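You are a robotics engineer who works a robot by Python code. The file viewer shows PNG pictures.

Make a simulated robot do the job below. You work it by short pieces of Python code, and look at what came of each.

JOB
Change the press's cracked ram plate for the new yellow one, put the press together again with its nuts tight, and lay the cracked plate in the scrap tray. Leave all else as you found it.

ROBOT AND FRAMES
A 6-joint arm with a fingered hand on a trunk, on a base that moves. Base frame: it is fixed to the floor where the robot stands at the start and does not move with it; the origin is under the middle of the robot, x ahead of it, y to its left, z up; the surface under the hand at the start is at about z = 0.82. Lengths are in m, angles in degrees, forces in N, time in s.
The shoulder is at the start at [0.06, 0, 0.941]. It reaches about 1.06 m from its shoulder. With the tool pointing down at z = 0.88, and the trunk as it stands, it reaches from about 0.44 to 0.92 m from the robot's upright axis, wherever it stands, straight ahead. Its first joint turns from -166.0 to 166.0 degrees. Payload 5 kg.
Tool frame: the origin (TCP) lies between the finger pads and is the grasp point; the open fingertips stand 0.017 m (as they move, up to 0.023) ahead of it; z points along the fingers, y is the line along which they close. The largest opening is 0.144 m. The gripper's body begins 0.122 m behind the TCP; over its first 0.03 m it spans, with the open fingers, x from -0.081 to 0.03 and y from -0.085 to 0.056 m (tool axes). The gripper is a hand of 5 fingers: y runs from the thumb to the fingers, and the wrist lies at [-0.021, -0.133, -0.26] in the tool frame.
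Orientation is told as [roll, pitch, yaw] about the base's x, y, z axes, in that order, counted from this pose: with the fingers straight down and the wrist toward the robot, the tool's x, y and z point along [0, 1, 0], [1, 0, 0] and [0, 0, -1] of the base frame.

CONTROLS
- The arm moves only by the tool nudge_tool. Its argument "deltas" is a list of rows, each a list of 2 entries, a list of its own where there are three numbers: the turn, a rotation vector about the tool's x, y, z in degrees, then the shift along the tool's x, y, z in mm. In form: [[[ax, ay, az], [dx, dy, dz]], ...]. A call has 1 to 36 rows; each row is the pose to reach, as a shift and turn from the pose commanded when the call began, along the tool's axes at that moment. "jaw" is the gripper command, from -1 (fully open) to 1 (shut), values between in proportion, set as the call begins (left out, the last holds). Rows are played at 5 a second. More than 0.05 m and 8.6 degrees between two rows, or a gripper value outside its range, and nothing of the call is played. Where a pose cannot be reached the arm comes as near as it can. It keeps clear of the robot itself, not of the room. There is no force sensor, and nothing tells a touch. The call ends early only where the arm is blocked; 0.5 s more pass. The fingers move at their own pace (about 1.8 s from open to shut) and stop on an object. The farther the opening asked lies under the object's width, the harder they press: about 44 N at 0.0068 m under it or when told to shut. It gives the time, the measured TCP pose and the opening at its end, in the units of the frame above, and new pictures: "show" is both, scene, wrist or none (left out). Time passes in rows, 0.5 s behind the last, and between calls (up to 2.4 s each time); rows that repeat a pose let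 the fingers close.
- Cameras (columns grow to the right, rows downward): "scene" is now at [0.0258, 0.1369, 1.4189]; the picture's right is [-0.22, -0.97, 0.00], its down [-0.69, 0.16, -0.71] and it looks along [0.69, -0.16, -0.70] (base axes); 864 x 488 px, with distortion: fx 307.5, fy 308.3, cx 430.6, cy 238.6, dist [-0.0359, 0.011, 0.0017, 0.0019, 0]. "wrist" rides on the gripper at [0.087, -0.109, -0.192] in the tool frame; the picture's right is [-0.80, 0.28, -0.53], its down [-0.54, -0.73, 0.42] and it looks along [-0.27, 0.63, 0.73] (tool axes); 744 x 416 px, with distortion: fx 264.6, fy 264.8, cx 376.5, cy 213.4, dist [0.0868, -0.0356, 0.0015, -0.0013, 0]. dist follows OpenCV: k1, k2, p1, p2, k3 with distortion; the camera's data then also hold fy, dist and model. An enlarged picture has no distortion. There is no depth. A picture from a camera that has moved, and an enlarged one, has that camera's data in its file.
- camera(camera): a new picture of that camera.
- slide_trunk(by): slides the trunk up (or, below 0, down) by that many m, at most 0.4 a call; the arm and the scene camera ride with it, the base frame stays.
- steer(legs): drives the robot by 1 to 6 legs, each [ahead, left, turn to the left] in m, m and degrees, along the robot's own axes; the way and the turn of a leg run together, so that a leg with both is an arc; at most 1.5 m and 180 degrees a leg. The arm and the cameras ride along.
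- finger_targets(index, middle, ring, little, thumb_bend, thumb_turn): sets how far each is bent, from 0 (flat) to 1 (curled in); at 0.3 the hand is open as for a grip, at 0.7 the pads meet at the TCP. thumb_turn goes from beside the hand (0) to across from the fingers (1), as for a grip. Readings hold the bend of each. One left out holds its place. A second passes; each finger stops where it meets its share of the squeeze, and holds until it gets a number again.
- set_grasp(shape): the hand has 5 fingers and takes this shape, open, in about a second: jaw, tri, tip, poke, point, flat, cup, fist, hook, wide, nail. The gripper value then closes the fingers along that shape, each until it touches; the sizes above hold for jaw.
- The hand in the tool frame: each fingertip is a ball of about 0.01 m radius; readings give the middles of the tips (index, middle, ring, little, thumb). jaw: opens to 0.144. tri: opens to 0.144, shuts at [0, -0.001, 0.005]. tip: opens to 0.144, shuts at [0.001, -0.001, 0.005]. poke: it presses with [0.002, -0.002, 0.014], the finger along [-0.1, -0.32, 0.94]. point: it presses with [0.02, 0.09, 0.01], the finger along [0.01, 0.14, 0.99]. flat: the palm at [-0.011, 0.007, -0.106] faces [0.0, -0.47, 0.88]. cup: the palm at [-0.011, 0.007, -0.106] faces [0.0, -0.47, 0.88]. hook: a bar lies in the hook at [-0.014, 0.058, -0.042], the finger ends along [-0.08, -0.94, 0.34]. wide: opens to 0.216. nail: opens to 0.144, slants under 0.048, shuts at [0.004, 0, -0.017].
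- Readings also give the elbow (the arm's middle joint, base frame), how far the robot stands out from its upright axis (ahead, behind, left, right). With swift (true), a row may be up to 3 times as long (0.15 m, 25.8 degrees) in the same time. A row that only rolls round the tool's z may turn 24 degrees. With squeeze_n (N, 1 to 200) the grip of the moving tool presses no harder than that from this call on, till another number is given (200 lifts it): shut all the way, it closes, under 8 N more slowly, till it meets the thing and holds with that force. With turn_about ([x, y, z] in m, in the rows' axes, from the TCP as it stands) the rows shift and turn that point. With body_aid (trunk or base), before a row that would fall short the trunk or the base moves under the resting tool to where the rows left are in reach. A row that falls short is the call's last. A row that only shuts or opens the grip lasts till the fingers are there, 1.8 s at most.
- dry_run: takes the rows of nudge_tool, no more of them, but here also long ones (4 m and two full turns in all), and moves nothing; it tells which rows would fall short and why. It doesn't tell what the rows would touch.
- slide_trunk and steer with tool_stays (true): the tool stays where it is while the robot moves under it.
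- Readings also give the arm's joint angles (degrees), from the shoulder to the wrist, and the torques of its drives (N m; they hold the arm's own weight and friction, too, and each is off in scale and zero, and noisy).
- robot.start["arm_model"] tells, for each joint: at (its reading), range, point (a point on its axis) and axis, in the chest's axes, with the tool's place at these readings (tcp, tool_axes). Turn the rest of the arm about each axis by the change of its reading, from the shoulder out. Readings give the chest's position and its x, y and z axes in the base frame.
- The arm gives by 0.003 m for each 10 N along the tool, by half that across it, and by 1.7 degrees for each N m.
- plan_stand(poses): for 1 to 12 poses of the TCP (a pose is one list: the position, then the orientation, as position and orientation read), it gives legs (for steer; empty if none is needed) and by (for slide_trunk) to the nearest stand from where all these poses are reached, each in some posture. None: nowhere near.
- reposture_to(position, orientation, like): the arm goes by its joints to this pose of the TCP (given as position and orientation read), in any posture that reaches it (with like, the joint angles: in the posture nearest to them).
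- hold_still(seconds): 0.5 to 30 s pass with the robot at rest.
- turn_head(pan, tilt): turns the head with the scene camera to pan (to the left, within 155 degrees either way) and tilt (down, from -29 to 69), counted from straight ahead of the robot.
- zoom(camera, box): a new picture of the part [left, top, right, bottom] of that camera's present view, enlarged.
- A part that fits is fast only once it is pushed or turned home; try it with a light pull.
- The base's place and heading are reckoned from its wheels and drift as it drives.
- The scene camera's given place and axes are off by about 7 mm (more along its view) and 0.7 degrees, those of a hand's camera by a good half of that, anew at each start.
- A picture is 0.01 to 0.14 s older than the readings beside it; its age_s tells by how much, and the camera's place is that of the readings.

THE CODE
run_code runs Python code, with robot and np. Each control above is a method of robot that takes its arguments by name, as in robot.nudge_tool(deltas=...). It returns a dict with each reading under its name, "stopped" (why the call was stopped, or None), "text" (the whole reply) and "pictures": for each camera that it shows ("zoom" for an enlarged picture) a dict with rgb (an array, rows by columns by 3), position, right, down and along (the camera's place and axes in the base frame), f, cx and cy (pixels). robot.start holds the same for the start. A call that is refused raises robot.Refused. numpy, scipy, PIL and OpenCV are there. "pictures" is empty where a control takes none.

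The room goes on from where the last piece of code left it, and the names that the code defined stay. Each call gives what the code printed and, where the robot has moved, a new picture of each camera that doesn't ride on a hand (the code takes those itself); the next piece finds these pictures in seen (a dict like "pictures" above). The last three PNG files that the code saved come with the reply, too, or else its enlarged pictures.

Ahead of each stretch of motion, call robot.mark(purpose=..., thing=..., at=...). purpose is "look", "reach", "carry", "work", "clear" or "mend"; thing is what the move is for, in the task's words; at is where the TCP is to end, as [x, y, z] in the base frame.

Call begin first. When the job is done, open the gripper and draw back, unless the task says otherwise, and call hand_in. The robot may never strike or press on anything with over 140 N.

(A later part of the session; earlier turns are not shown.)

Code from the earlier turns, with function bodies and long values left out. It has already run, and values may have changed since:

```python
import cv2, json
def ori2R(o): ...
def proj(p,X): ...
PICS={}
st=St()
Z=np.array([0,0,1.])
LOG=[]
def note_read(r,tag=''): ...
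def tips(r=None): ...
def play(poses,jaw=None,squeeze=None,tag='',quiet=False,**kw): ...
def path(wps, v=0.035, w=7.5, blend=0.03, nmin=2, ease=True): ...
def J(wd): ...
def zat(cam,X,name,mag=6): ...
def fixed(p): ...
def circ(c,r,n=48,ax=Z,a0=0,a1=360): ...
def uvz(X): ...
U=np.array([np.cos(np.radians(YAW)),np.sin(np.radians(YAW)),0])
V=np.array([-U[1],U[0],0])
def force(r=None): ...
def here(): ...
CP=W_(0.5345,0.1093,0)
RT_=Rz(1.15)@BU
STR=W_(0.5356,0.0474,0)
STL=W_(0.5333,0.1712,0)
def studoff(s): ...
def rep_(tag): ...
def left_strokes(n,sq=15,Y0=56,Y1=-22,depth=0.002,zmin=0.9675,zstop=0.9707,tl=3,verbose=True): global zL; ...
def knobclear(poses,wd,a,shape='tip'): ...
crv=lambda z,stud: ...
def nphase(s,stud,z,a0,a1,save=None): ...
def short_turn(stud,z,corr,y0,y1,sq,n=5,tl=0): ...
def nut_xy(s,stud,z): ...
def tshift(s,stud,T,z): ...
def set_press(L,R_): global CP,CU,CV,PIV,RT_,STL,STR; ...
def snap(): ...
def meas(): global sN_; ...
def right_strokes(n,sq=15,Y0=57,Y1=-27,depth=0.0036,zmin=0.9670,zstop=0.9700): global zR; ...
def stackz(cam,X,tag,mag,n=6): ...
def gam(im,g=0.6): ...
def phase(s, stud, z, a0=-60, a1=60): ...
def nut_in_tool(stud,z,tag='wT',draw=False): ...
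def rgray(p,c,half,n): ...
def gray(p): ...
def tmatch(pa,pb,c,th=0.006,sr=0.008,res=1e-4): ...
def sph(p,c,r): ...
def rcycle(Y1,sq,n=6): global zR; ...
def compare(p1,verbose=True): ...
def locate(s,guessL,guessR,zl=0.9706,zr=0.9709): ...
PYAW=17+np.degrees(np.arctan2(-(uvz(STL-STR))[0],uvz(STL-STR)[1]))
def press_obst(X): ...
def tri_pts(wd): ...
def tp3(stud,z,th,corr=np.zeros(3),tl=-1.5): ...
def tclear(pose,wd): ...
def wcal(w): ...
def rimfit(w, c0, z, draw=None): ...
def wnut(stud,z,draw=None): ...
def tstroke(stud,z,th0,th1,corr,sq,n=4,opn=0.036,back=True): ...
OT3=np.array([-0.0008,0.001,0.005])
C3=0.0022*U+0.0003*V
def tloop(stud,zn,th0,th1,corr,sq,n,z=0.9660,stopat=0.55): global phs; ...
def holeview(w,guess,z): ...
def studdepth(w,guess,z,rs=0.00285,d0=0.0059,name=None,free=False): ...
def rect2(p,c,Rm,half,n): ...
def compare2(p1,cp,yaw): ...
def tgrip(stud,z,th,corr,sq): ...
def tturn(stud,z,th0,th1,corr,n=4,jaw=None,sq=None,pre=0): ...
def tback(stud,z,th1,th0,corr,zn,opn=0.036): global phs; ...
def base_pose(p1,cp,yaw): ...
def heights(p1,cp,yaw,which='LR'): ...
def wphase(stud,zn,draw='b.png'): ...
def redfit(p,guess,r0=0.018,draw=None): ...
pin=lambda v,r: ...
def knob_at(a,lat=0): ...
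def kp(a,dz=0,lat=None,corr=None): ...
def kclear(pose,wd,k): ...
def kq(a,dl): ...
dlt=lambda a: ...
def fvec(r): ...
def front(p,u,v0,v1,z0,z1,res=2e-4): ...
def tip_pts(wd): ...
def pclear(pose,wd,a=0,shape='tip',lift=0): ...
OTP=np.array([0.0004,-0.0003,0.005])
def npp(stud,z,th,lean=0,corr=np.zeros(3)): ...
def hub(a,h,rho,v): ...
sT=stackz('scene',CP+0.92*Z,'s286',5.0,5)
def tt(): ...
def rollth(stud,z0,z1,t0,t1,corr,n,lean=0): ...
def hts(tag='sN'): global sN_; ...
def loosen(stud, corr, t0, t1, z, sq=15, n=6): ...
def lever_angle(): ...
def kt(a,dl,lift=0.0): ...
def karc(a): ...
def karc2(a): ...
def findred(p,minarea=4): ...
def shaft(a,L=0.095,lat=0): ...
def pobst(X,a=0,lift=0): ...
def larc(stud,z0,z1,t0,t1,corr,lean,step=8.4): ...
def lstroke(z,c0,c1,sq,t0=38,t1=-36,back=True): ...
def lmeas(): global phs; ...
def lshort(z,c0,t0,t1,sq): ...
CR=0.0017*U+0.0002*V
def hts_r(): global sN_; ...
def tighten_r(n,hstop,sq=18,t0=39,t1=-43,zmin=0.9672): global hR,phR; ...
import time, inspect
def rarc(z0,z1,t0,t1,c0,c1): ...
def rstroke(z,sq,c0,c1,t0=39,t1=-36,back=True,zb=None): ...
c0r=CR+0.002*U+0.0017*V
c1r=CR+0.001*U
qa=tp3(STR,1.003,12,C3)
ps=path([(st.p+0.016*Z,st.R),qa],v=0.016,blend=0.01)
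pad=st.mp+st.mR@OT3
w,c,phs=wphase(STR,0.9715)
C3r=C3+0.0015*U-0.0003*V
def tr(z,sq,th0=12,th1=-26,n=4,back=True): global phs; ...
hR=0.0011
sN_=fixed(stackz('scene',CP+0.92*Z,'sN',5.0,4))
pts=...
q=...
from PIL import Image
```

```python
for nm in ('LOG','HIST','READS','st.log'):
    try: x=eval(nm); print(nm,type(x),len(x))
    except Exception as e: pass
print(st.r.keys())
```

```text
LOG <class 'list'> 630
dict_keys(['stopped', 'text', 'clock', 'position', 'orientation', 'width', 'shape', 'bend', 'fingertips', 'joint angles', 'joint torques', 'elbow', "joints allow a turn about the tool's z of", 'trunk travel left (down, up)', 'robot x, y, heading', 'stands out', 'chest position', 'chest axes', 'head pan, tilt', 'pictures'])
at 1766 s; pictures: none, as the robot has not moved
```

```python
rows=[]
for e in LOG:
    r=e['r']; p=np.array(r['position']); R_=ori2R(r['orientation']); t=np.array(r['fingertips'])*1000
    if r['shape'] not in ('tip','tri') or r['clock']<1200: continue
    pad=p+R_@OTP
    for nm,s_ in (('L',STL),('R',STR)):
        if np.linalg.norm((pad-s_)[:2])<0.014 and pad[2]<0.985 and t[0,1]-t[4,1]<54:
            rows.append('%5.0f %s %s z%.4f(c%.4f) yaw%4.0f tilt%3.0f I%s M%s T%s sum%.1f w%.1f'%(r['clock'],nm,r['shape'],pad[2],(e['cp']+e['cR']@OTP)[2],r['orientation'][2]-PYAW,np.degrees(np.arccos(-R_[2,2])),t[0,:2].round(0),t[1,:2].round(0) if r['shape']=='tri' else '',t[4,:2].round(0),t[0,1]-t[4,1],r['width']*1000))
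print(len(rows)); print('\n'.join(rows[-125:]))
```

```text
84
 1201 L tip z0.9743(c0.9718) yaw -36 tilt  3 I[ 2. 17.] M T[ -0. -19.] sum35.8 w18.5
 1209 L tip z0.9729(c0.9717) yaw -36 tilt  3 I[ 1. 18.] M T[ -2. -19.] sum36.6 w20.4
 1217 L tip z0.9741(c0.9715) yaw -36 tilt  3 I[ 1. 18.] M T[ -1. -18.] sum36.0 w22.0
 1224 L tip z0.9784(c0.9713) yaw -36 tilt  2 I[ 2. 12.] M T[  2. -14.] sum25.7 w22.1
 1231 L tip z0.9732(c0.9711) yaw -36 tilt  3 I[ 2. 19.] M T[ -4. -18.] sum37.4 w21.5
 1238 L tip z0.9738(c0.9710) yaw -36 tilt  3 I[ 0. 18.] M T[  1. -19.] sum36.8 w20.5
 1248 L tip z0.9707(c0.9690) yaw -36 tilt  2 I[ 2. 18.] M T[ -1. -18.] sum36.2 w22.7
 1254 L tip z0.9696(c0.9687) yaw -36 tilt  1 I[ 1. 18.] M T[  0. -20.] sum37.9 w17.9
 1259 L tip z0.9688(c0.9685) yaw -36 tilt  2 I[ 1. 19.] M T[  3. -18.] sum36.7 w21.3
 1265 L tip z0.9670(c0.9681) yaw -36 tilt  2 I[ 1. 20.] M T[ -2. -19.] sum39.1 w22.0
 1270 L tip z0.9691(c0.9679) yaw -36 tilt  1 I[ 1. 19.] M T[ -1. -21.] sum39.6 w25.2
 1276 L tip z0.9687(c0.9678) yaw -36 tilt  1 I[ 1. 16.] M T[  0. -20.] sum36.3 w23.5
 1282 L tip z0.9680(c0.9676) yaw -36 tilt  1 I[ 1. 18.] M T[  1. -19.] sum36.9 w24.9
 1287 L tip z0.9690(c0.9673) yaw -36 tilt  0 I[ 2. 18.] M T[ -1. -21.] sum39.6 w18.8
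 1294 L tip z0.9677(c0.9671) yaw -36 tilt  0 I[ 1. 19.] M T[  0. -22.] sum40.3 w22.5
 1300 L tip z0.9665(c0.9669) yaw -36 tilt  0 I[ 2. 17.] M T[  2. -19.] sum35.4 w22.4
 1306 L tip z0.9687(c0.9668) yaw -36 tilt  1 I[ 1. 19.] M T[ -7. -15.] sum33.9 w20.5
 1311 L tip z0.9698(c0.9668) yaw  13 tilt  1 I[ 2. 17.] M T[  4. -16.] sum32.7 w12.0
 1316 R tip z0.9690(c0.9683) yaw  43 tilt  0 I[ 1. 24.] M T[ -0. -26.] sum49.9 w38.9
 1319 R tip z0.9695(c0.9683) yaw -41 tilt  0 I[ 3. 19.] M T[ -0. -19.] sum37.5 w19.0
 1325 R tip z0.9693(c0.9681) yaw -41 tilt  0 I[ 1. 18.] M T[ -2. -19.] sum36.5 w16.9
 1332 R tip z0.9683(c0.9667) yaw -32 tilt  0 I[ 1. 18.] M T[ -1. -17.] sum35.6 w21.1
 1339 R tip z0.9674(c0.9664) yaw -32 tilt  1 I[ 2. 14.] M T[-10.   5.] sum9.2 w15.8
 1346 R tip z0.9676(c0.9664) yaw -32 tilt  0 I[ 2. 20.] M T[ -3. -16.] sum35.9 w22.2
 1352 R tip z0.9687(c0.9660) yaw -32 tilt  0 I[ 2. 20.] M T[ -2. -17.] sum37.4 w21.3
 1358 R tip z0.9689(c0.9645) yaw  43 tilt  0 I[ 1. 27.] M T[ -3. -19.] sum45.6 w18.4
 1360 R tip z0.9662(c0.9645) yaw  -2 tilt  0 I[3. 7.] M T[-9. 11.] sum-3.6 w9.6
 1377 R tri z0.9683(c0.9660) yaw -22 tilt  1 I[13. 14.] M[-12.  18.] T[  1. -17.] sum31.3 w16.8
 1381 R tri z0.9687(c0.9660) yaw -24 tilt  2 I[14. 15.] M[-13.  14.] T[ -4. -15.] sum30.0 w10.6
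 1386 R tri z0.9693(c0.9648) yaw -22 tilt  2 I[14. 14.] M[-14.  11.] T[-14.   5.] sum9.7 w6.2
 1393 L tri z0.9691(c0.9652) yaw  -2 tilt  2 I[13. 14.] M[-13.  18.] T[  0. -17.] sum30.9 w13.0
 1398 L tri z0.9677(c0.9652) yaw  -3 tilt  1 I[13. 18.] M[-12.  22.] T[  0. -16.] sum34.6 w15.6
 1402 L tri z0.9672(c0.9692) yaw  24 tilt  2 I[12. 17.] M[-11.  20.] T[ -1. -19.] sum36.3 w20.0
 1410 L tri z0.9679(c0.9688) yaw  -2 tilt  1 I[12. 15.] M[-12.  20.] T[ -4. -18.] sum33.6 w18.6
 1416 L tri z0.9684(c0.9672) yaw  20 tilt  1 I[14. 16.] M[-14.  19.] T[  1. -18.] sum33.4 w16.4
 1417 L tri z0.9672(c0.9670) yaw   3 tilt  2 I[13. 13.] M[-12.  20.] T[ -5. -18.] sum30.5 w15.7
 1425 R tri z0.9672(c0.9665) yaw -13 tilt  2 I[12. 11.] M[-13.  18.] T[ -4. -17.] sum28.4 w12.2
 1449 L tip z0.9681(c0.9683) yaw -21 tilt  0 I[ 5. 18.] M T[ -1. -17.] sum35.2 w16.7
 1454 L tip z0.9691(c0.9686) yaw  39 tilt  0 I[ 0. 18.] M T[  1. -18.] sum35.2 w16.6
 1463 L tip z0.9682(c0.9687) yaw  39 tilt  0 I[ 1. 21.] M T[ -1. -20.] sum41.2 w23.5
 1470 L tip z0.9695(c0.9689) yaw  39 tilt  0 I[-1. 22.] M T[ -1. -21.] sum43.1 w22.5
 1475 L tip z0.9689(c0.9692) yaw  39 tilt  0 I[ 1. 20.] M T[  1. -22.] sum41.7 w23.9
 1481 L tip z0.9705(c0.9695) yaw  39 tilt  0 I[ 1. 20.] M T[ -1. -22.] sum42.7 w22.0
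 1490 R tip z0.9694(c0.9682) yaw  39 tilt  0 I[ 1. 20.] M T[  0. -22.] sum42.3 w21.5
 1497 R tip z0.9699(c0.9685) yaw  39 tilt  0 I[ 0. 20.] M T[  0. -22.] sum41.9 w24.1
 1503 R tip z0.9701(c0.9685) yaw  39 tilt  0 I[ 1. 20.] M T[  0. -20.] sum40.1 w22.1
 1509 R tip z0.9709(c0.9688) yaw  39 tilt  0 I[-0. 21.] M T[ -1. -23.] sum43.9 w21.2
 1516 R tip z0.9711(c0.9690) yaw  39 tilt  0 I[ 1. 21.] M T[ -0. -22.] sum43.5 w23.9
 1522 R tip z0.9699(c0.9693) yaw  39 tilt  0 I[-0. 20.] M T[ -0. -22.] sum42.7 w21.4
 1529 R tip z0.9698(c0.9685) yaw  39 tilt  1 I[ 0. 22.] M T[ -0. -22.] sum43.5 w21.1
 1535 R tip z0.9694(c0.9688) yaw  39 tilt  0 I[ 0. 22.] M T[  1. -21.] sum42.8 w24.1
 1541 R tip z0.9715(c0.9691) yaw  39 tilt  0 I[ 0. 22.] M T[ -2. -21.] sum43.3 w24.3
 1547 R tip z0.9695(c0.9693) yaw  39 tilt  0 I[ 0. 21.] M T[ -1. -20.] sum41.3 w21.0
 1554 R tip z0.9707(c0.9696) yaw  39 tilt  0 I[-0. 23.] M T[ -1. -21.] sum43.7 w23.5
 1560 R tip z0.9718(c0.9699) yaw  39 tilt  1 I[ 0. 22.] M T[ -1. -21.] sum42.9 w21.0
 1566 R tip z0.9708(c0.9702) yaw  39 tilt  1 I[ 0. 22.] M T[  0. -21.] sum42.9 w22.6
 1573 R tip z0.9720(c0.9706) yaw  39 tilt  0 I[ 1. 22.] M T[ -1. -21.] sum42.8 w23.1
 1579 R tip z0.9724(c0.9709) yaw  39 tilt  1 I[-0. 22.] M T[ -1. -24.] sum45.6 w21.5
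 1602 L tip z0.9689(c0.9680) yaw -36 tilt 30 I[ 0. 21.] M T[  2. -22.] sum43.0 w25.6
 1608 L tip z0.9686(c0.9678) yaw -36 tilt 30 I[ 2. 21.] M T[ -0. -21.] sum41.7 w24.1
 1615 L tip z0.9687(c0.9678) yaw -36 tilt 30 I[ 1. 21.] M T[  0. -24.] sum44.2 w20.9
 1622 L tip z0.9677(c0.9678) yaw -36 tilt 30 I[ 1. 20.] M T[  0. -21.] sum41.4 w21.7
 1628 L tip z0.9681(c0.9677) yaw -14 tilt 30 I[ 2. 18.] M T[ -0. -19.] sum37.1 w22.6
 1634 L tip z0.9694(c0.9675) yaw  20 tilt 30 I[ 1. 18.] M T[ -1. -22.] sum39.3 w20.7
 1638 L tip z0.9670(c0.9668) yaw -10 tilt 30 I[-0. 21.] M T[ -2. -22.] sum43.2 w21.9
 1642 L tip z0.9712(c0.9668) yaw -29 tilt 30 I[ 4. 15.] M T[  3. -16.] sum30.9 w20.7
 1651 R tip z0.9715(c0.9702) yaw -43 tilt  0 I[ 1. 22.] M T[  1. -23.] sum44.2 w22.2
 1657 R tip z0.9711(c0.9700) yaw -43 tilt  0 I[ 1. 23.] M T[  0. -20.] sum42.6 w28.7
 1662 R tip z0.9716(c0.9697) yaw -43 tilt  1 I[ 1. 22.] M T[  1. -21.] sum43.1 w23.1
 1668 R tip z0.9700(c0.9694) yaw -43 tilt  1 I[ 0. 23.] M T[  1. -21.] sum43.8 w24.9
 1674 R tip z0.9692(c0.9691) yaw -43 tilt  0 I[ 1. 23.] M T[ -1. -20.] sum43.4 w26.5
 1681 R tip z0.9694(c0.9689) yaw -43 tilt  1 I[ 1. 23.] M T[  2. -20.] sum43.1 w23.6
 1687 R tip z0.9696(c0.9686) yaw -44 tilt  0 I[ 1. 19.] M T[  1. -19.] sum38.0 w21.2
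 1693 R tip z0.9693(c0.9682) yaw -43 tilt  0 I[ 2. 22.] M T[  1. -21.] sum42.8 w21.7
 1699 R tip z0.9692(c0.9679) yaw -43 tilt  0 I[ 2. 19.] M T[ -1. -18.] sum37.2 w18.5
 1705 R tip z0.9689(c0.9672) yaw -43 tilt  0 I[ 2. 19.] M T[ -1. -17.] sum36.7 w21.9
 1711 R tip z0.9693(c0.9669) yaw -43 tilt  0 I[ 1. 18.] M T[  2. -18.] sum36.2 w16.5
 1717 R tip z0.9683(c0.9669) yaw -43 tilt  0 I[ 1. 15.] M T[ -8. -13.] sum27.8 w12.2
 1725 R tip z0.9699(c0.9686) yaw -36 tilt 25 I[ 1. 20.] M T[  0. -17.] sum37.0 w22.5
 1731 R tip z0.9699(c0.9671) yaw -37 tilt 25 I[ 0. 15.] M T[ -5. -17.] sum32.4 w15.0
 1739 R tip z0.9687(c0.9671) yaw -36 tilt 25 I[ 1. 17.] M T[ -3. -18.] sum35.1 w16.1
 1746 R tip z0.9684(c0.9671) yaw -36 tilt 25 I[ 1. 18.] M T[ -3. -17.] sum34.9 w12.3
 1758 R tri z0.9683(c0.9660) yaw -26 tilt  2 I[13. 16.] M[-14.  12.] T[ -1. -16.] sum31.2 w13.4
 1763 R tri z0.9669(c0.9660) yaw -26 tilt  2 I[13. 20.] M[-14.   3.] T[-8. -9.] sum29.1 w10.4
at 1766 s; pictures: none, as the robot has not moved
```

```python
def hclr(pose,wd,shape):
    S,r=tip_pts(wd) if shape=='tip' else tri_pts(wd); X=pose[0]+S@pose[1].T
    return float((pobst(X,0,0)['head']-r).min())*1000
for shape,wds in (('tri',(0.025,0.036)),('tip',(0.025,0.038))):
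  for wd in wds:
    out=[]
    for th in (36,30,24,18,12,6,0,-6,-12,-18,-24,-30,-36):
        z=0.972
        while z>0.955 and hclr(tp3(STR,z,th) if shape=='tri' else npp(STR,z,th),wd,shape)>0: z-=0.0002
        out.append('%d:%.1f'%(th,z*1000))
    print(shape,wd,' '.join(out))
```

```text
tri 0.025 36:969.6 30:969.6 24:969.6 18:969.4 12:969.0 6:967.6 0:965.4 -6:966.6 -12:968.0 -18:968.2 -24:967.2 -30:968.0 -36:969.0
tri 0.036 36:969.6 30:969.4 24:969.0 18:966.6 12:964.4 6:963.2 0:962.0 -6:962.8 -12:963.0 -18:962.8 -24:962.0 -30:963.2 -36:964.4
tip 0.025 36:968.6 30:967.8 24:966.2 18:966.0 12:965.8 6:965.6 0:965.4 -6:965.6 -12:965.6 -18:965.8 -24:967.0 -30:968.0 -36:968.4
tip 0.038 36:964.0 30:963.8 24:963.0 18:962.0 12:961.0 6:960.4 0:960.0 -6:960.2 -12:960.8 -18:961.6 -24:962.8 -30:963.8 -36:964.8
at 1766 s; pictures: none, as the robot has not moved
```

```python
qa=npp(STR,1.000,22,0,CR); q=npp(STR,0.9650,22,0,CR+0.0008*U)
robot.mark(purpose='mend',thing='right nut',at=[float(x) for x in q[0]])
ps=path([(st.p+0.016*Z,st.R),qa],v=0.016,blend=0.01)
print(pclear(qa,0.144))
play(ps,quiet=True)
note_read(robot.set_grasp(shape='tip'),'')
play([here(),here(),here()]+path([q],v=0.012,blend=0.008),jaw=J(0.038),quiet=True); rep_('down'); print(tips()[[0,4]]*1000)
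pad=st.mp+st.mR@OTP; print('pad',pad[2],uvz(pad-STR)*1000,force())
w,c,ph=wphase(STR,0.9713); print(ph,phs,uvz(c-STR)*1000,studdepth(w,c,0.9713)[0]); phs=ph
print(hts_r())
```

```text
{'head': 63, 'ears': 53, 'pin': 60, 'shaft': 38, 'knob': 38}
  down: t 1772 err [-4.2 -0.2  0.4] w 0.037 tips [[0.4, 28.9, 6.0], [-0.8, -30.5, 4.4]] F uvz [-0.   0.2  0.9] M [-0.25 -0.02 -0.17]
[[  0.4  28.9   6. ]
 [ -0.8 -30.5   4.4]]
pad 0.9654010776571357 [ -1.7456   0.0222 965.4011] F uvz [-0.   0.2  0.9] M [-0.25 -0.02 -0.17]
3.593134618523877 3.773502512772883 [ 1.6368 -1.5605  0.    ] 6.840000000000005
(np.float64(0.0009349785759954047), np.float64(5.1709227958959545), 0.7870396971702576, np.float32(0.00015828098))
at 1772 s; pictures: scene, wT.png, b.png, sN.png
```

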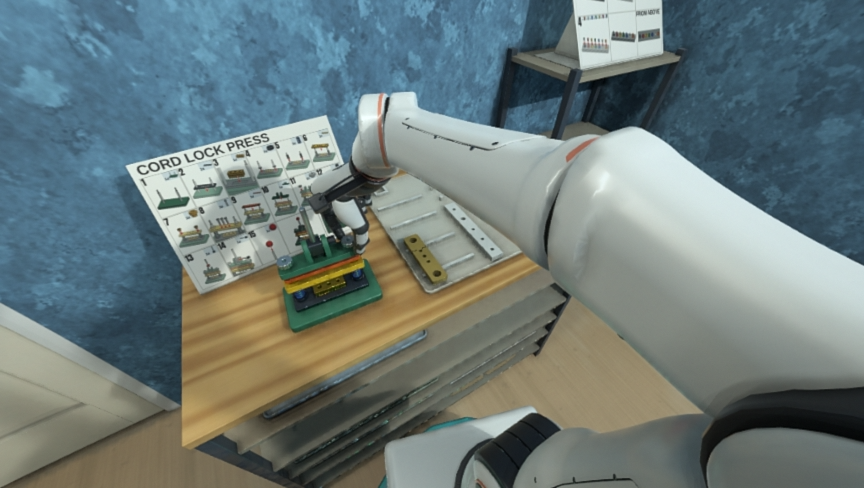

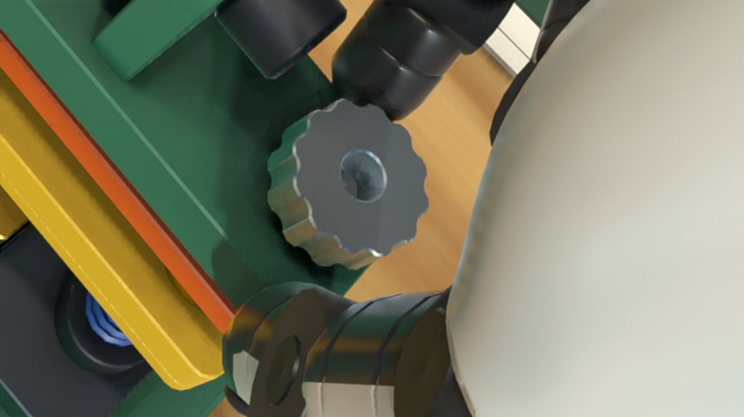

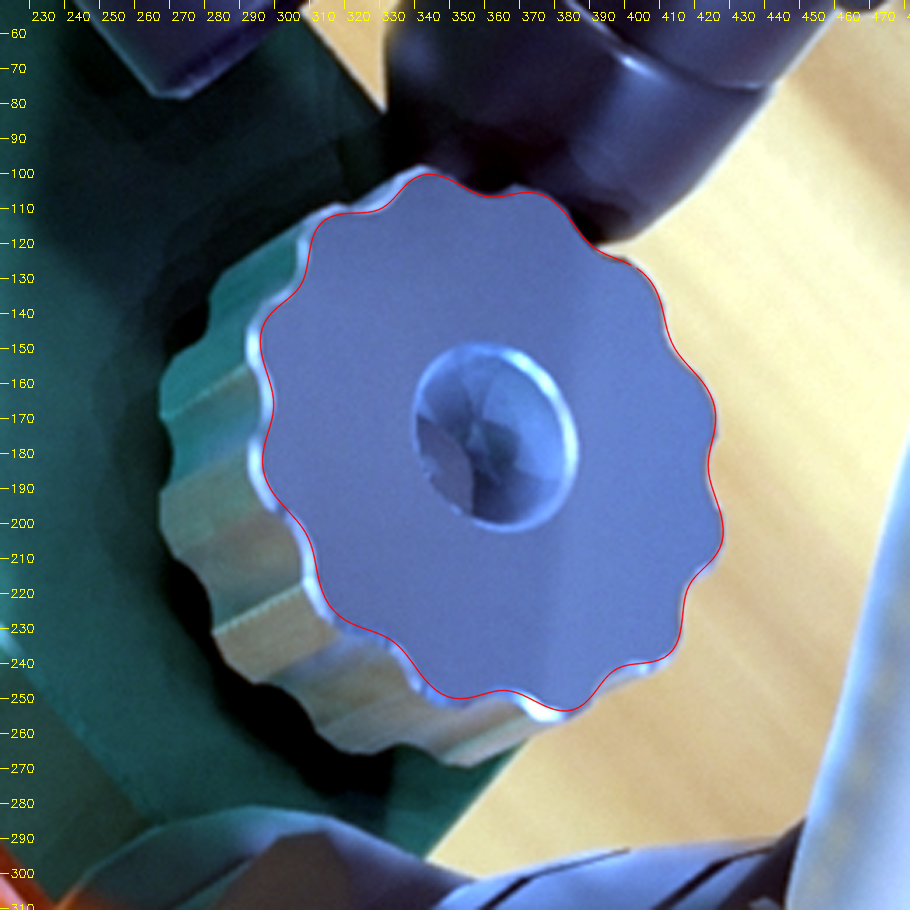

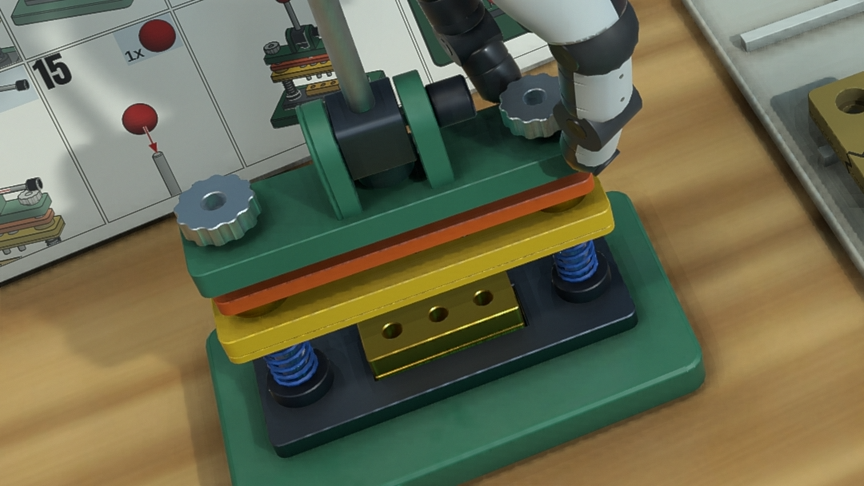

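```python
CRl=CR+0.0012*U
def ls(z,sq,t0=22,t1=-22,back=True,c=None,look=False):
    global phs,hR
    c=CRl if c is None else c; q0=npp(STR,z,t0,0,c); n=max(2,int(np.ceil(abs(t1-t0)/11)))
    if look:
        play([q0,q0],jaw=1,squeeze=sq,quiet=True); pad=st.mp+st.mR@OTP
        print('shut pad z %.4f off %s'%(pad[2],(uvz(pad-STR)*1000)[:2].round(1)),tt(),force()); zat('wrist',STR+0.966*Z,'a',4)
        play(rollth(STR,z,z,t0,t1,c,n),quiet=True)
    else: play([q0,q0]+rollth(STR,z,z,t0,t1,c,n),jaw=1,squeeze=sq,quiet=True)
    pad=st.mp+st.mR@OTP; t_=tips()*1000; sm=t_[0,1]-t_[4,1]
    print('t %.0f pad z %.4f off %s sum %.1f'%(st.r['clock'],pad[2],(uvz(pad-STR)*1000)[:2].round(1),sm),tt(),force())
    if st.bad or not back: return None
    play([here()]+rollth(STR,z,z,t1,t0,c,3),jaw=J(0.038),quiet=True)
    w,cc,ph=wphase(STR,0.9704+hR,None); d=(ph-phs)%30; phs=ph; sd=studdepth(w,cc,0.9704+hR)[0]; h,sph_,q_,sh=hts_r(); pad=st.mp+st.mR@OTP
    print('     step %.1f phase %.1f depth %.2f | h %.2f q %.2f scene ph %.1f shift %.2f | pad z %.4f off %s'%(d,ph,sd,h*1000,q_,sph_,sh*1000,pad[2],(uvz(pad-STR)*1000)[:2].round(1)))
    return d,sm,t_,h,sh
hR=0.0009
robot.mark(purpose='work',thing='right nut',at=[float(x) for x in npp(STR,0.965,-22,0,CRl)[0]])
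r_=ls(0.9650,15,look=True)
```

```text
shut pad z 0.9698 off [-1.1 -0.4] tips [[1.1, 19.8, 5.5], [-0.6, -18.1, 3.4]] F uvz [3.1 0.2 8.5] M [-0.08 -0.24 -0.09]
t 1775 pad z 0.9676 off [-2.6 -8.9] sum 22.1 tips [[0.8, 14.3, 5.1], [-9.4, -7.8, 0.6]] F uvz [ -5.6 -25.2   8.5] M [-0.59 -0.23 -0.36]
     step 11.7 phase 15.3 depth 6.92 | h 0.86 q 0.78 scene ph 16.2 shift 0.14 | pad z 0.9656 off [-0.3 -1.4]
at 1777 s; pictures: scene, a.png, wT.png, sN.png
```

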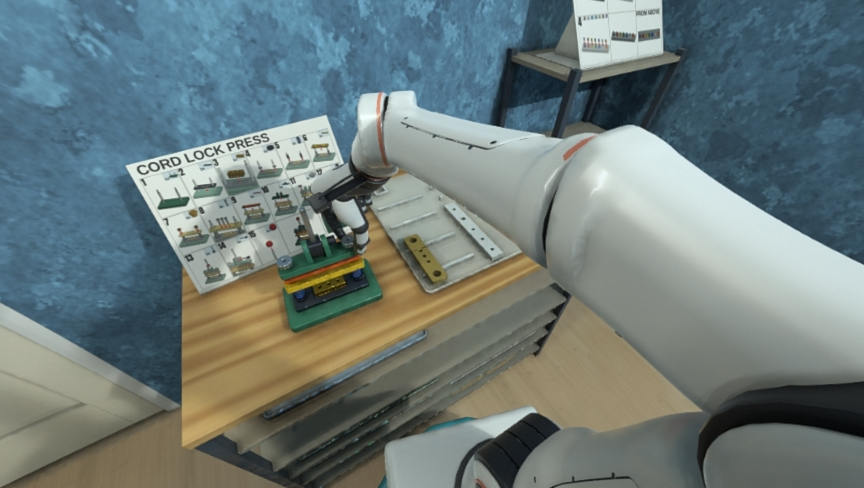

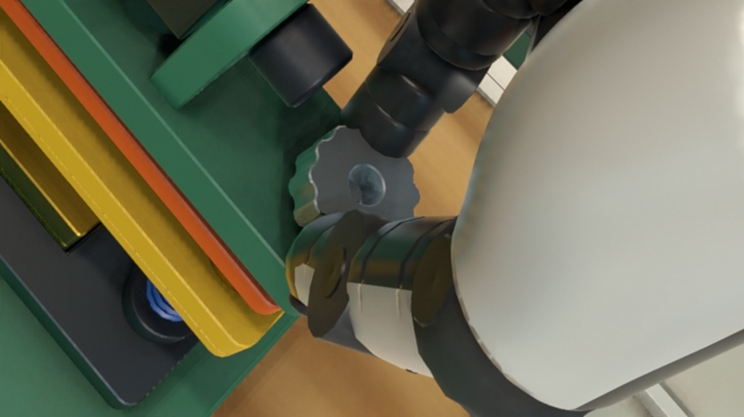

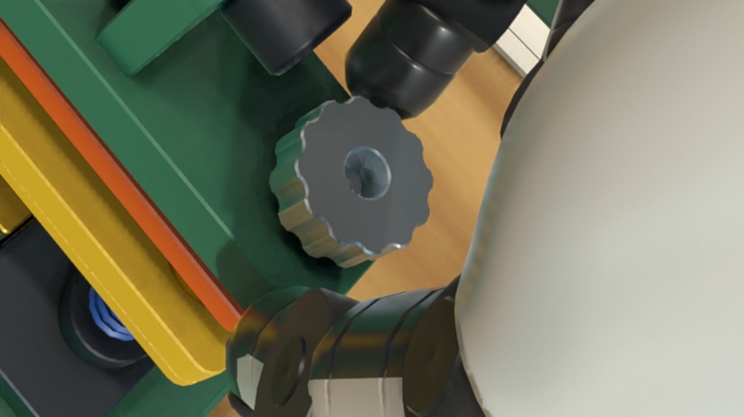

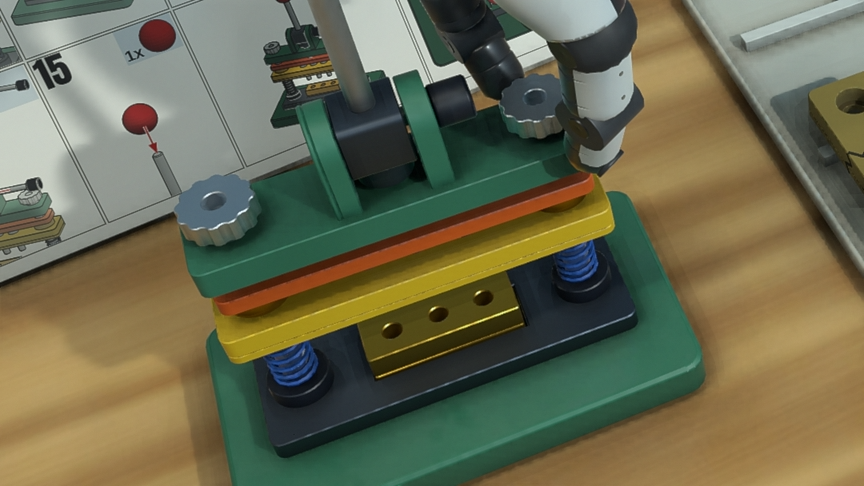

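```python
def ballcurve(w,c,r,n=60):
    d=c-w['position']; d/=np.linalg.norm(d); e1=np.cross(d,Z); e1/=np.linalg.norm(e1); e2=np.cross(d,e1); a=np.linspace(0,2*np.pi,n)
    return c+r*(np.outer(np.cos(a),e1)+np.outer(np.sin(a),e2))
ims=[]
for nm in ('a','wT'):
    w0=PICS[nm]; w=wcal(w0); p_,R_=w0['tcp']; t_=w0['tips']; im=np.ascontiguousarray((255*(w['rgb']/255.)**0.55).astype(np.uint8))
    im=cv2.resize(im,None,fx=2,fy=2,interpolation=cv2.INTER_CUBIC)
    def dr(X,col): cv2.polylines(im,[np.round((proj(w,X)+0.25)*2).astype(np.int32)],False,col,1)
    for k in (0,4): dr(ballcurve(w,p_+R_@t_[k],0.010),(255,0,0))
    c=nut_xy(w,STR,0.9713); print(nm,uvz(c-STR)*1000,[ (uvz(p_+R_@t_[k]-c)*1000).round(1) for k in (0,4)])
    dr(circ(c+0.9713*Z,0.0135,60),(0,255,0)); dr(circ(c+0.9633*Z,0.0135,60),(0,160,0))
    o=[c+0.956*Z+RT_@np.array(x) for x in ([-0.017,0.05,0],[-0.017,-0.014,0],[0.017,-0.014,0],[0.017,0.05,0])]; dr(np.array(o),(255,255,0))
    ims.append(im[40:720,400:1060])
Image.fromarray(np.hstack(ims)).save('b.png')
```

```text
a [ 1.3224 -1.4775  0.    ] [array([ 16.4,   8.1, 969.4]), array([-19. ,  -5.4, 971.3])]
wT [ 1.549  -1.3086  0.    ] [array([ 26.7,   8.8, 964.8]), array([-30.6,  -9.9, 965.5])]
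at 1777 s; pictures: b.png
```

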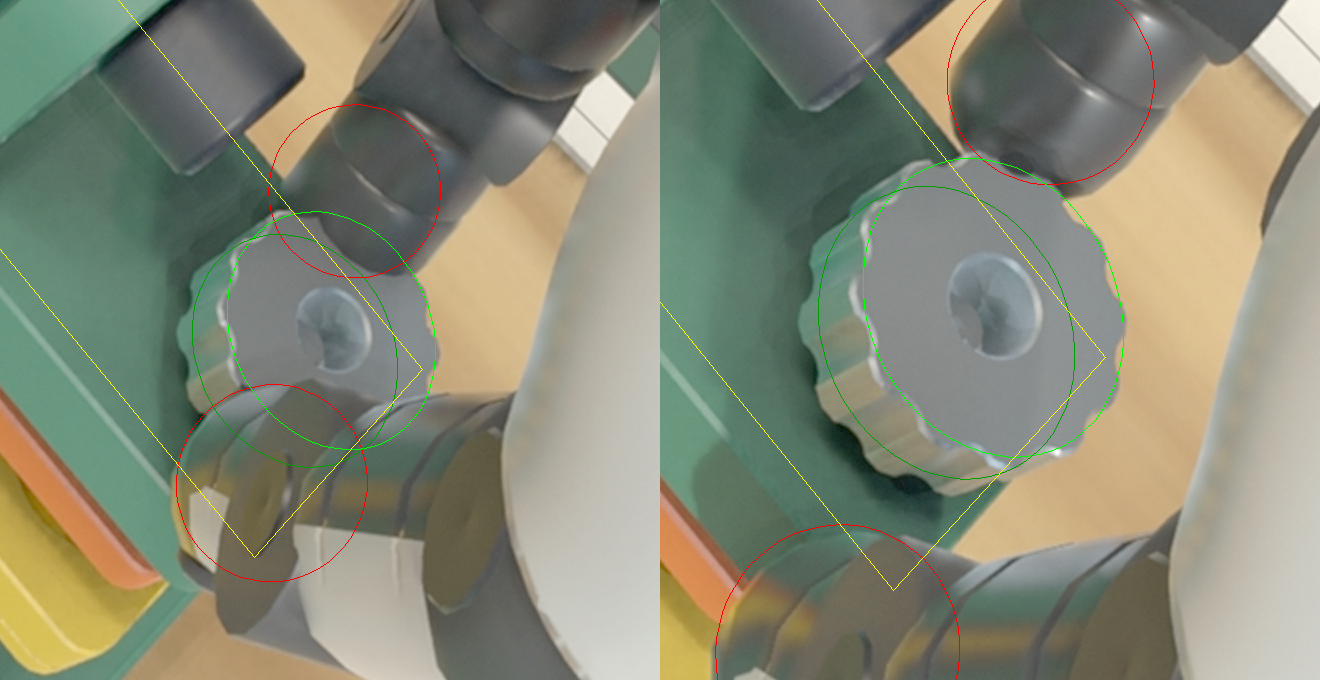

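```python
print(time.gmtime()[3:5])
sN_=stackz('scene',CP+0.92*Z,'sN',5.0,4)
print(np.abs(sN_['position']-sT['position']).max())
def imshift(a,b,box,sr=8):
    x0,y0,x1,y1=box; G=lambda im:cv2.cvtColor(im,cv2.COLOR_RGB2GRAY).astype(np.float32)
    def Eg(im):
        im=cv2.GaussianBlur(im.astype(np.float32),(0,0),0.8); return np.sqrt(sum(cv2.Sobel(im[...,k],cv2.CV_32F,1,0)**2+cv2.Sobel(im[...,k],cv2.CV_32F,0,1)**2 for k in range(3)))
    A=Eg(a)[y0:y1,x0:x1]; B=Eg(b)[y0-sr:y1+sr,x0-sr:x1+sr]; m=cv2.matchTemplate(B,A,cv2.TM_CCOEFF_NORMED); _,v,_,(x,y)=cv2.minMaxLoc(m)
    sub=lambda a,b,c:0.5*(a-c)/(a-2*b+c)
    dx=x-sr+(sub(m[y,x-1],m[y,x],m[y,x+1]) if 0<x<2*sr else 0); dy=y-sr+(sub(m[y-1,x],m[y,x],m[y+1,x]) if 0<y<2*sr else 0)
    return round(dx,2),round(dy,2),round(v,2)
for k,b in dict(baseR=(610,300,720,400),dieL=(255,410,320,470),die=(370,300,500,370),headL=(175,255,240,300),earL=(300,100,335,215),earR=(400,70,455,190),pin=(435,70,475,125),headfrontR=(480,170,550,215),orangeL=(210,295,260,320),yellowL=(210,330,260,370),yellowR=(580,200,620,245),nutL=(175,175,260,248),card=(110,90,200,200)).items():
    print(k,imshift(sT['rgb'],sN_['rgb'],b))
print('px per mm of height',(proj(sN_,STR+0.957*Z)-proj(sN_,STR+0.956*Z)))
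```

```text
(19, 2)
0.0008862627385705299
baseR (np.float32(0.0), np.float32(-0.91), 0.98)
dieL (np.float32(-0.65), np.float32(-0.1), 0.93)
die (np.float32(-1.19), np.float32(-0.09), 0.98)
headL (np.float32(-0.68), np.float32(0.24), 0.93)
earL (np.float32(-0.72), np.float32(-0.2), 0.81)
earR (np.float32(-0.52), np.float32(0.87), 0.9)
pin (np.float32(-0.72), np.float32(1.13), 0.91)
headfrontR (np.float32(-1.14), np.float32(-0.05), 0.99)
orangeL (np.float32(-0.77), np.float32(-0.19), 0.8)
yellowL (np.float32(-0.43), np.float32(-0.25), 0.91)
yellowR (np.float32(-0.72), np.float32(0.08), 0.98)
nutL (np.float32(-0.58), np.float32(-0.03), 0.83)
card (np.float32(0.16), np.float32(-0.13), 0.98)
px per mm of height [[-0.4366 -1.7054]]
at 1777 s; pictures: sN.png
```

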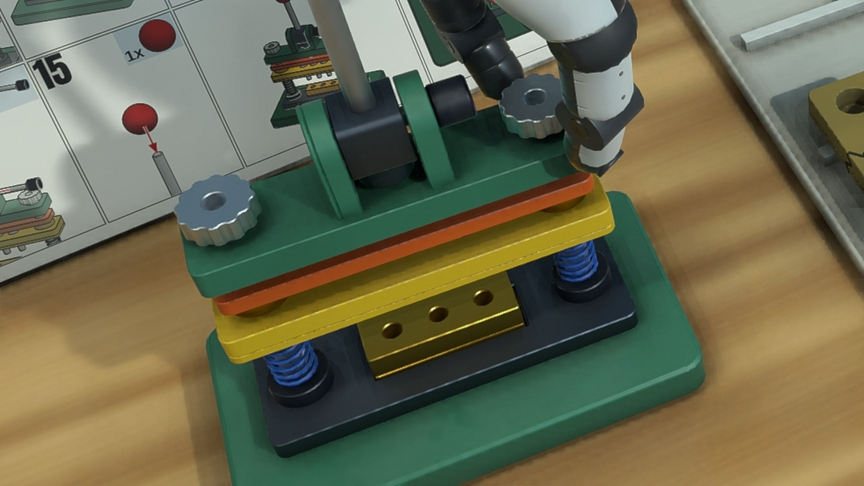

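```python
LNR=-30
def rs2(z,sq,t0=39,t1=-30,back=True,zb=None,dz=0.0):
    global phs,hR
    q=npp(STR,z,t0,LNR,c0r)
    play([q,q]+rarc(z,z+dz,t0,t1,c0r,c1r),jaw=1,squeeze=sq,quiet=True)
    pad=st.mp+st.mR@OTP; t_=tips()*1000; sm=t_[0,1]-t_[4,1]
    print('t %.0f pad z %.4f off %s sum %.1f'%(st.r['clock'],pad[2],(uvz(pad-STR)*1000)[:2].round(1),sm),tt(),force())
    if st.bad or not back: return None
    play([here()]+rarc(z+dz,z if zb is None else zb,t1,t0,c1r,c0r),jaw=J(0.039),quiet=True)
    w,cc,ph=wphase(STR,0.9704+hR,None); d=(ph-phs)%30; phs=ph; sd=studdepth(w,cc,0.9704+hR)[0]; h,sph_,q_,sh=hts_r(); pad=st.mp+st.mR@OTP
    print('     step %.1f phase %.1f depth %.2f | h %.2f q %.2f scene ph %.1f shift %.2f | pad z %.4f off %s nut %s'%(d,ph,sd,h*1000,q_,sph_,sh*1000,pad[2],(uvz(pad-STR)*1000)[:2].round(1),(uvz(cc-STR)*1000)[:2].round(1)))
    return d,sm,t_,h,sh
robot.mark(purpose='work',thing='right nut',at=[float(x) for x in npp(STR,0.9688,-30,LNR,c1r)[0]])
c0r=CR+0.002*U+0.0012*V; c1r=CR+0.0005*U
play([npp(STR,0.967+0.0022*min(1,2*t),22+17*t,LNR*t,CRl+(c0r-CRl)*t) for t in (0.1,0.3,0.52,0.74,0.92,1.0)],quiet=True)
pad=st.mp+st.mR@OTP; print('pad z %.4f off %s'%(pad[2],(uvz(pad-STR)*1000)[:2].round(1)),force())
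hR=0.0008
w,cc,phs=wphase(STR,0.9712,None); print(phs,uvz(cc-STR)*1000,studdepth(w,cc,0.9712)[0],hts_r())
```

```text
pad z 0.9700 off [ 0.8 -1.3] F uvz [-0.1  0.8 -1.8] M [ 0.52 -0.12  0.14]
15.369455708443411 [0.7112 0.3361 0.    ] 6.880000000000005 (np.float64(0.0009021044517246394), np.float64(16.296802005290733), 0.6318514347076416, np.float32(7.387721e-05))
at 1779 s; pictures: scene, wT.png, sN.png
```

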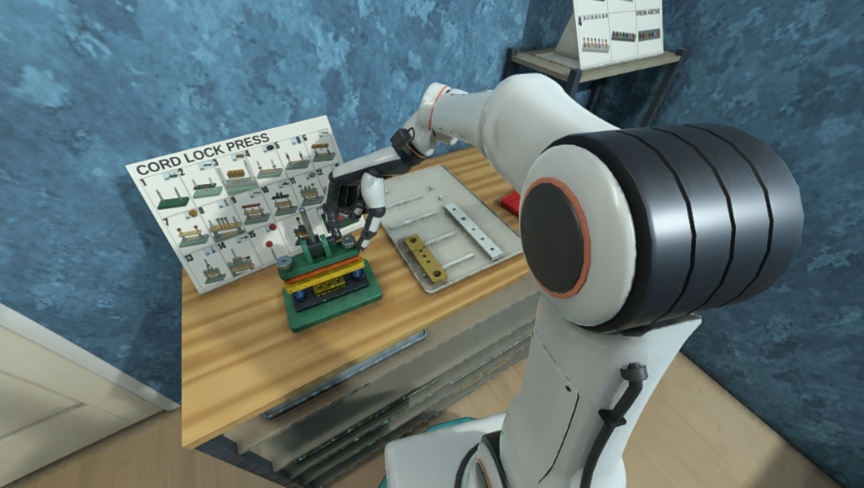

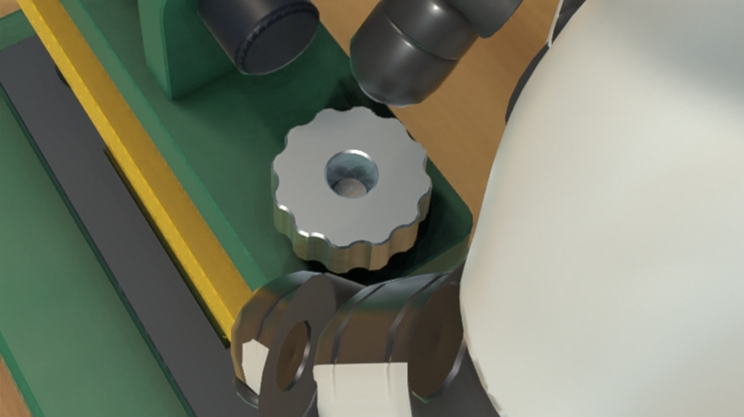

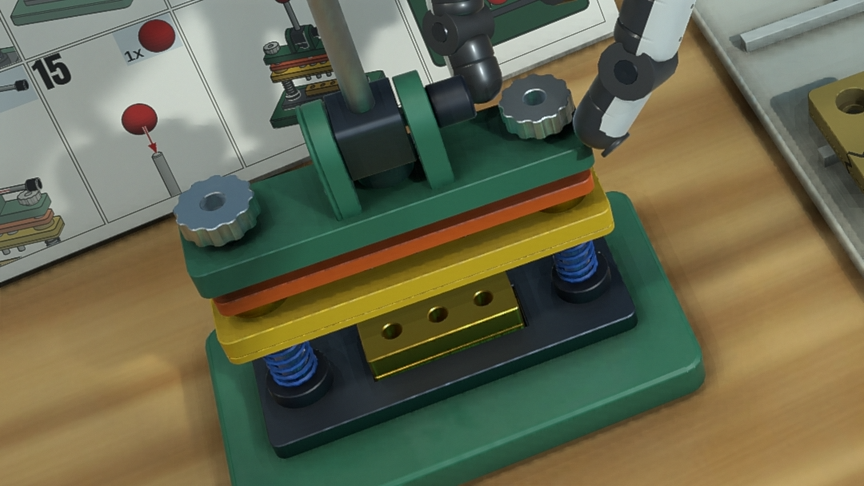

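```python
c0r=CR+0.0015*U+0.0024*V; c1r=CR+0.0005*U+0.0008*V
r_=rs2(0.9688,15)
```

```text
t 1782 pad z 0.9691 off [-0.6 -0.1] sum 36.8 tips [[0.6, 19.5, 4.8], [-2.0, -17.3, 2.5]] F uvz [ 5.5  3.4 -1.6] M [-0.05  0.    0.2 ]
     step 24.2 phase 9.6 depth 6.72 | h 0.56 q 0.63 scene ph 10.4 shift 0.09 | pad z 0.9695 off [0.2 1.4] nut [0.5 0.3]
at 1785 s; pictures: scene, wT.png, sN.png
```

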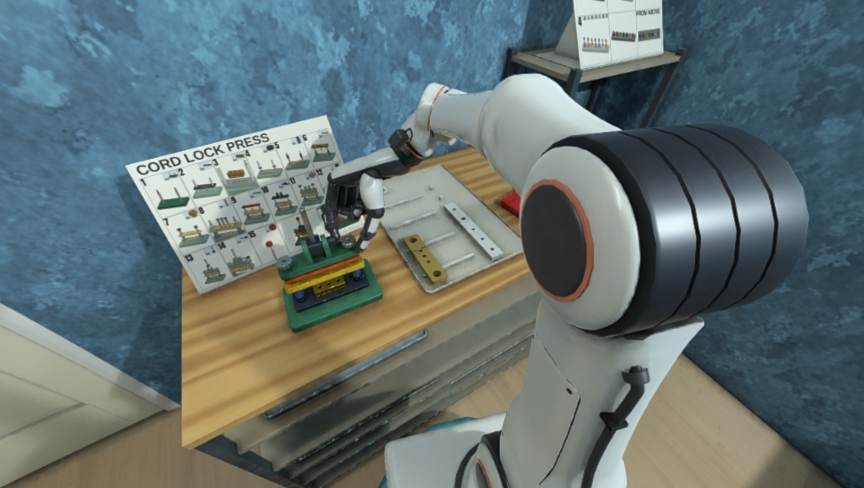

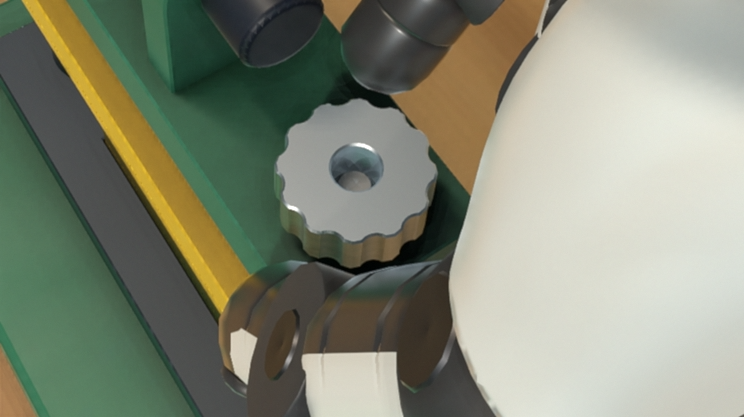

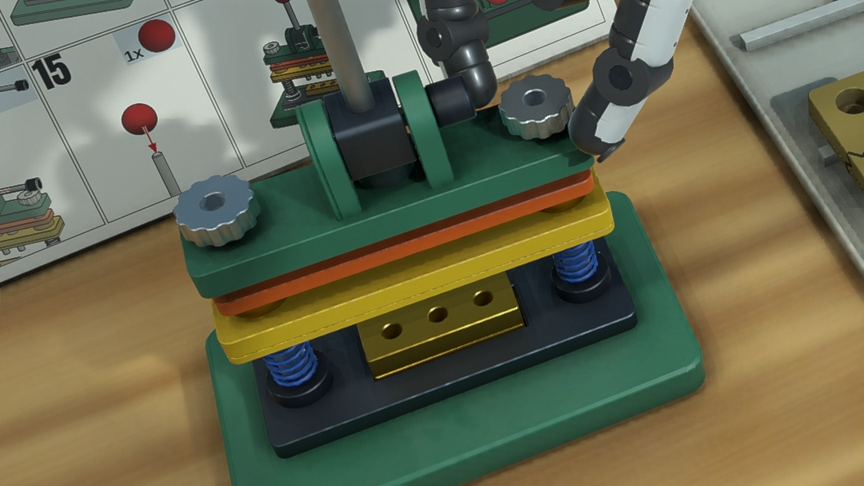

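```python
hR=0.0006
for i in range(2):
    r_=rs2(0.9688,15)
    if r_ is None: break
    hR-=0.0002
    if r_[2][4,0]<-4.5 or r_[4]>0.0008: break
```

```text
t 1789 pad z 0.9700 off [ 0.1 -0.2] sum 37.1 tips [[1.0, 19.4, 5.4], [-1.2, -17.7, 3.8]] F uvz [-1.   0.1 -1.3] M [ 0.03 -0.14  0.05]
     step 1.3 phase 10.9 depth 6.48 | h 0.38 q 0.60 scene ph 11.6 shift 0.07 | pad z 0.9688 off [0.8 1.2] nut [ 1.1 -0.4]
t 1797 pad z 0.9708 off [-1.  -2.1] sum 35.7 tips [[0.6, 17.7, 6.8], [-1.0, -18.0, 2.3]] F uvz [ 1.3 -8.1  4.6] M [-0.12 -0.13 -0.09]
     step 23.6 phase 4.5 depth 6.28 | h 0.20 q 0.58 scene ph 5.6 shift 0.06 | pad z 0.9690 off [-0.6  1.3] nut [0.1 0.2]
at 1800 s; pictures: scene, wT.png, sN.png
```

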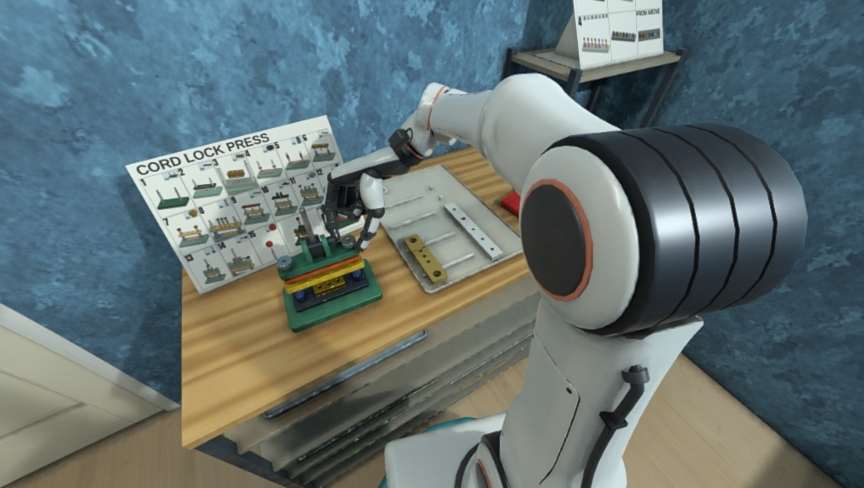

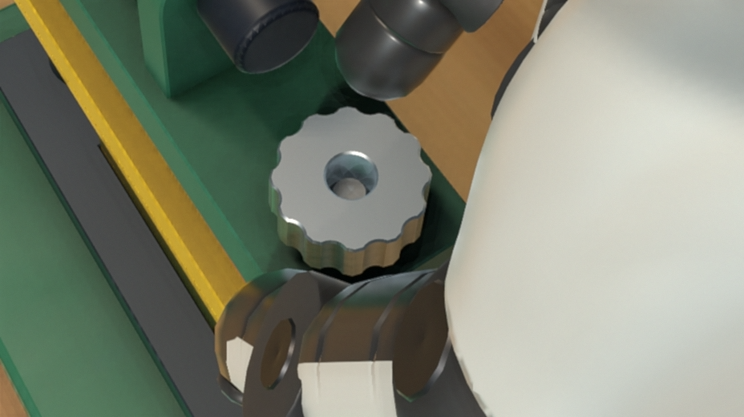

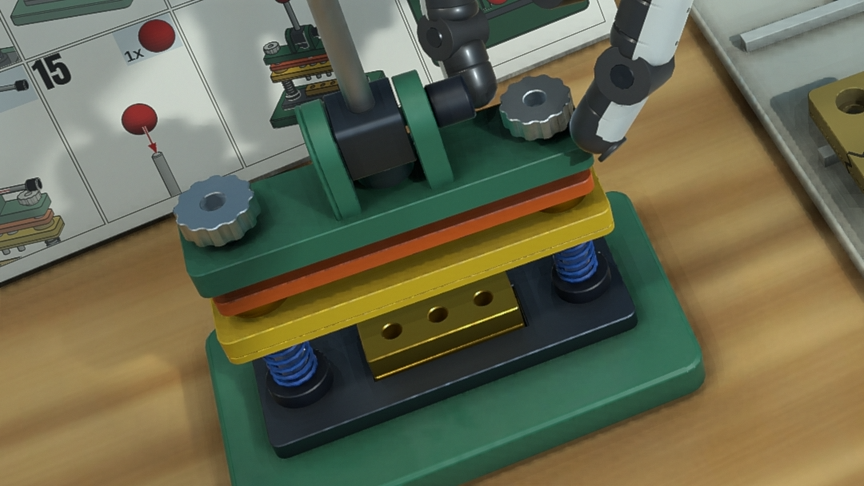

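```python
hR=0.0002
r_=rs2(0.9686,16,t0=39,t1=-18)
```

```text
t 1803 pad z 0.9706 off [-0.6 -0.3] sum 36.1 tips [[0.9, 19.3, 4.8], [-0.2, -16.8, 4.1]] F uvz [4.2 5.5 0. ] M [-0.09 -0.02  0.01]
     step 28.6 phase 3.2 depth 6.16 | h 0.14 q 0.57 scene ph 3.9 shift 0.11 | pad z 0.9704 off [-0.1  0.3] nut [ 0.1 -0.8]
at 1806 s; pictures: scene, wT.png, sN.png
```

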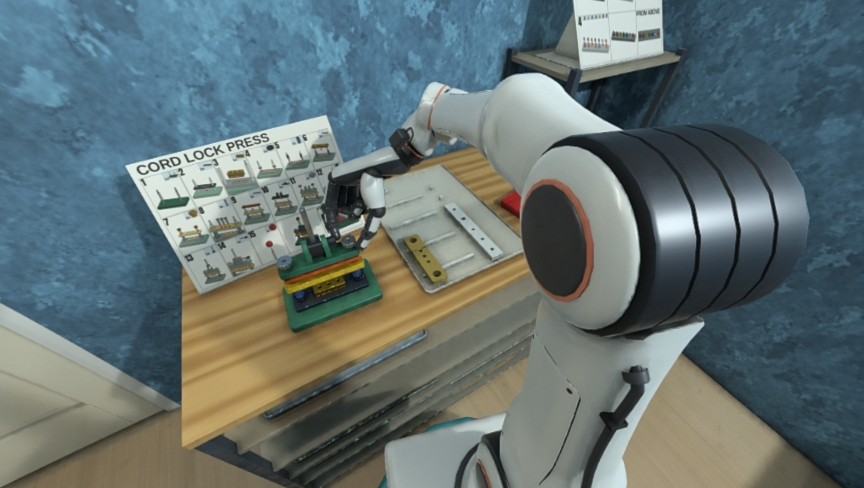

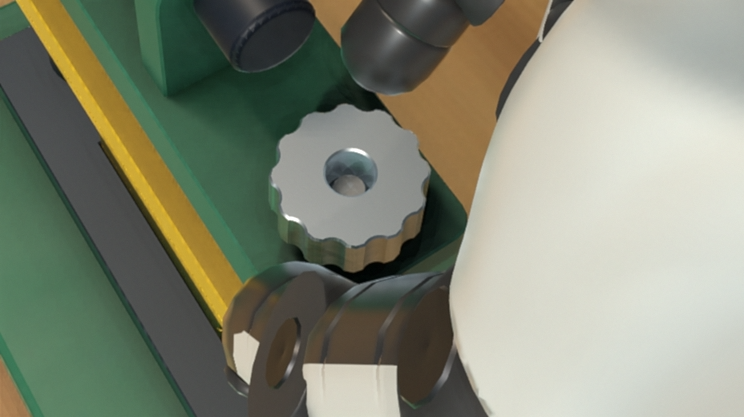

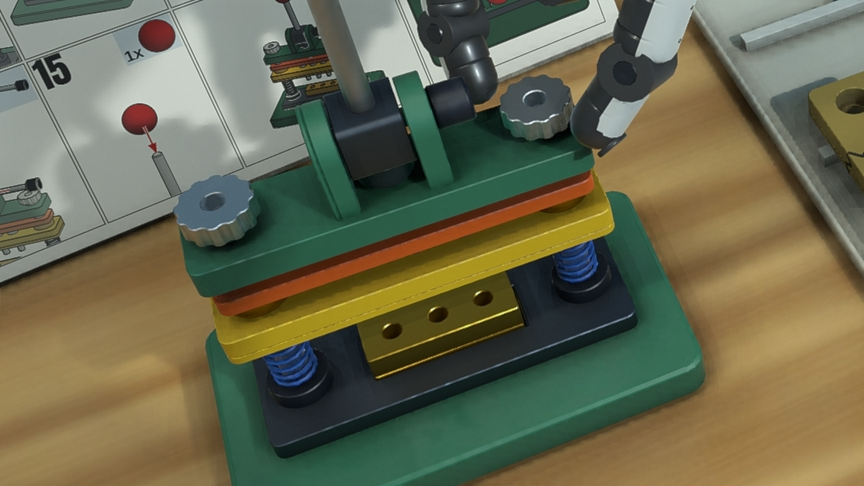

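```python
hR=0.0001
r_=rs2(0.9676,16,t0=39,t1=-14)
```

```text
t 1809 pad z 0.9699 off [-2.4 -1.1] sum 36.8 tips [[1.7, 19.2, 6.0], [-1.4, -17.6, 4.1]] F uvz [ 3.1 -2.5  1.3] M [-0.18 -0.07 -0.1 ]
     step 14.5 phase 17.7 depth 6.32 | h 0.17 q 0.56 scene ph 18.4 shift 0.12 | pad z 0.9680 off [-1.7  2.4] nut [1.5 0.5]
at 1813 s; pictures: scene, wT.png, sN.png
```

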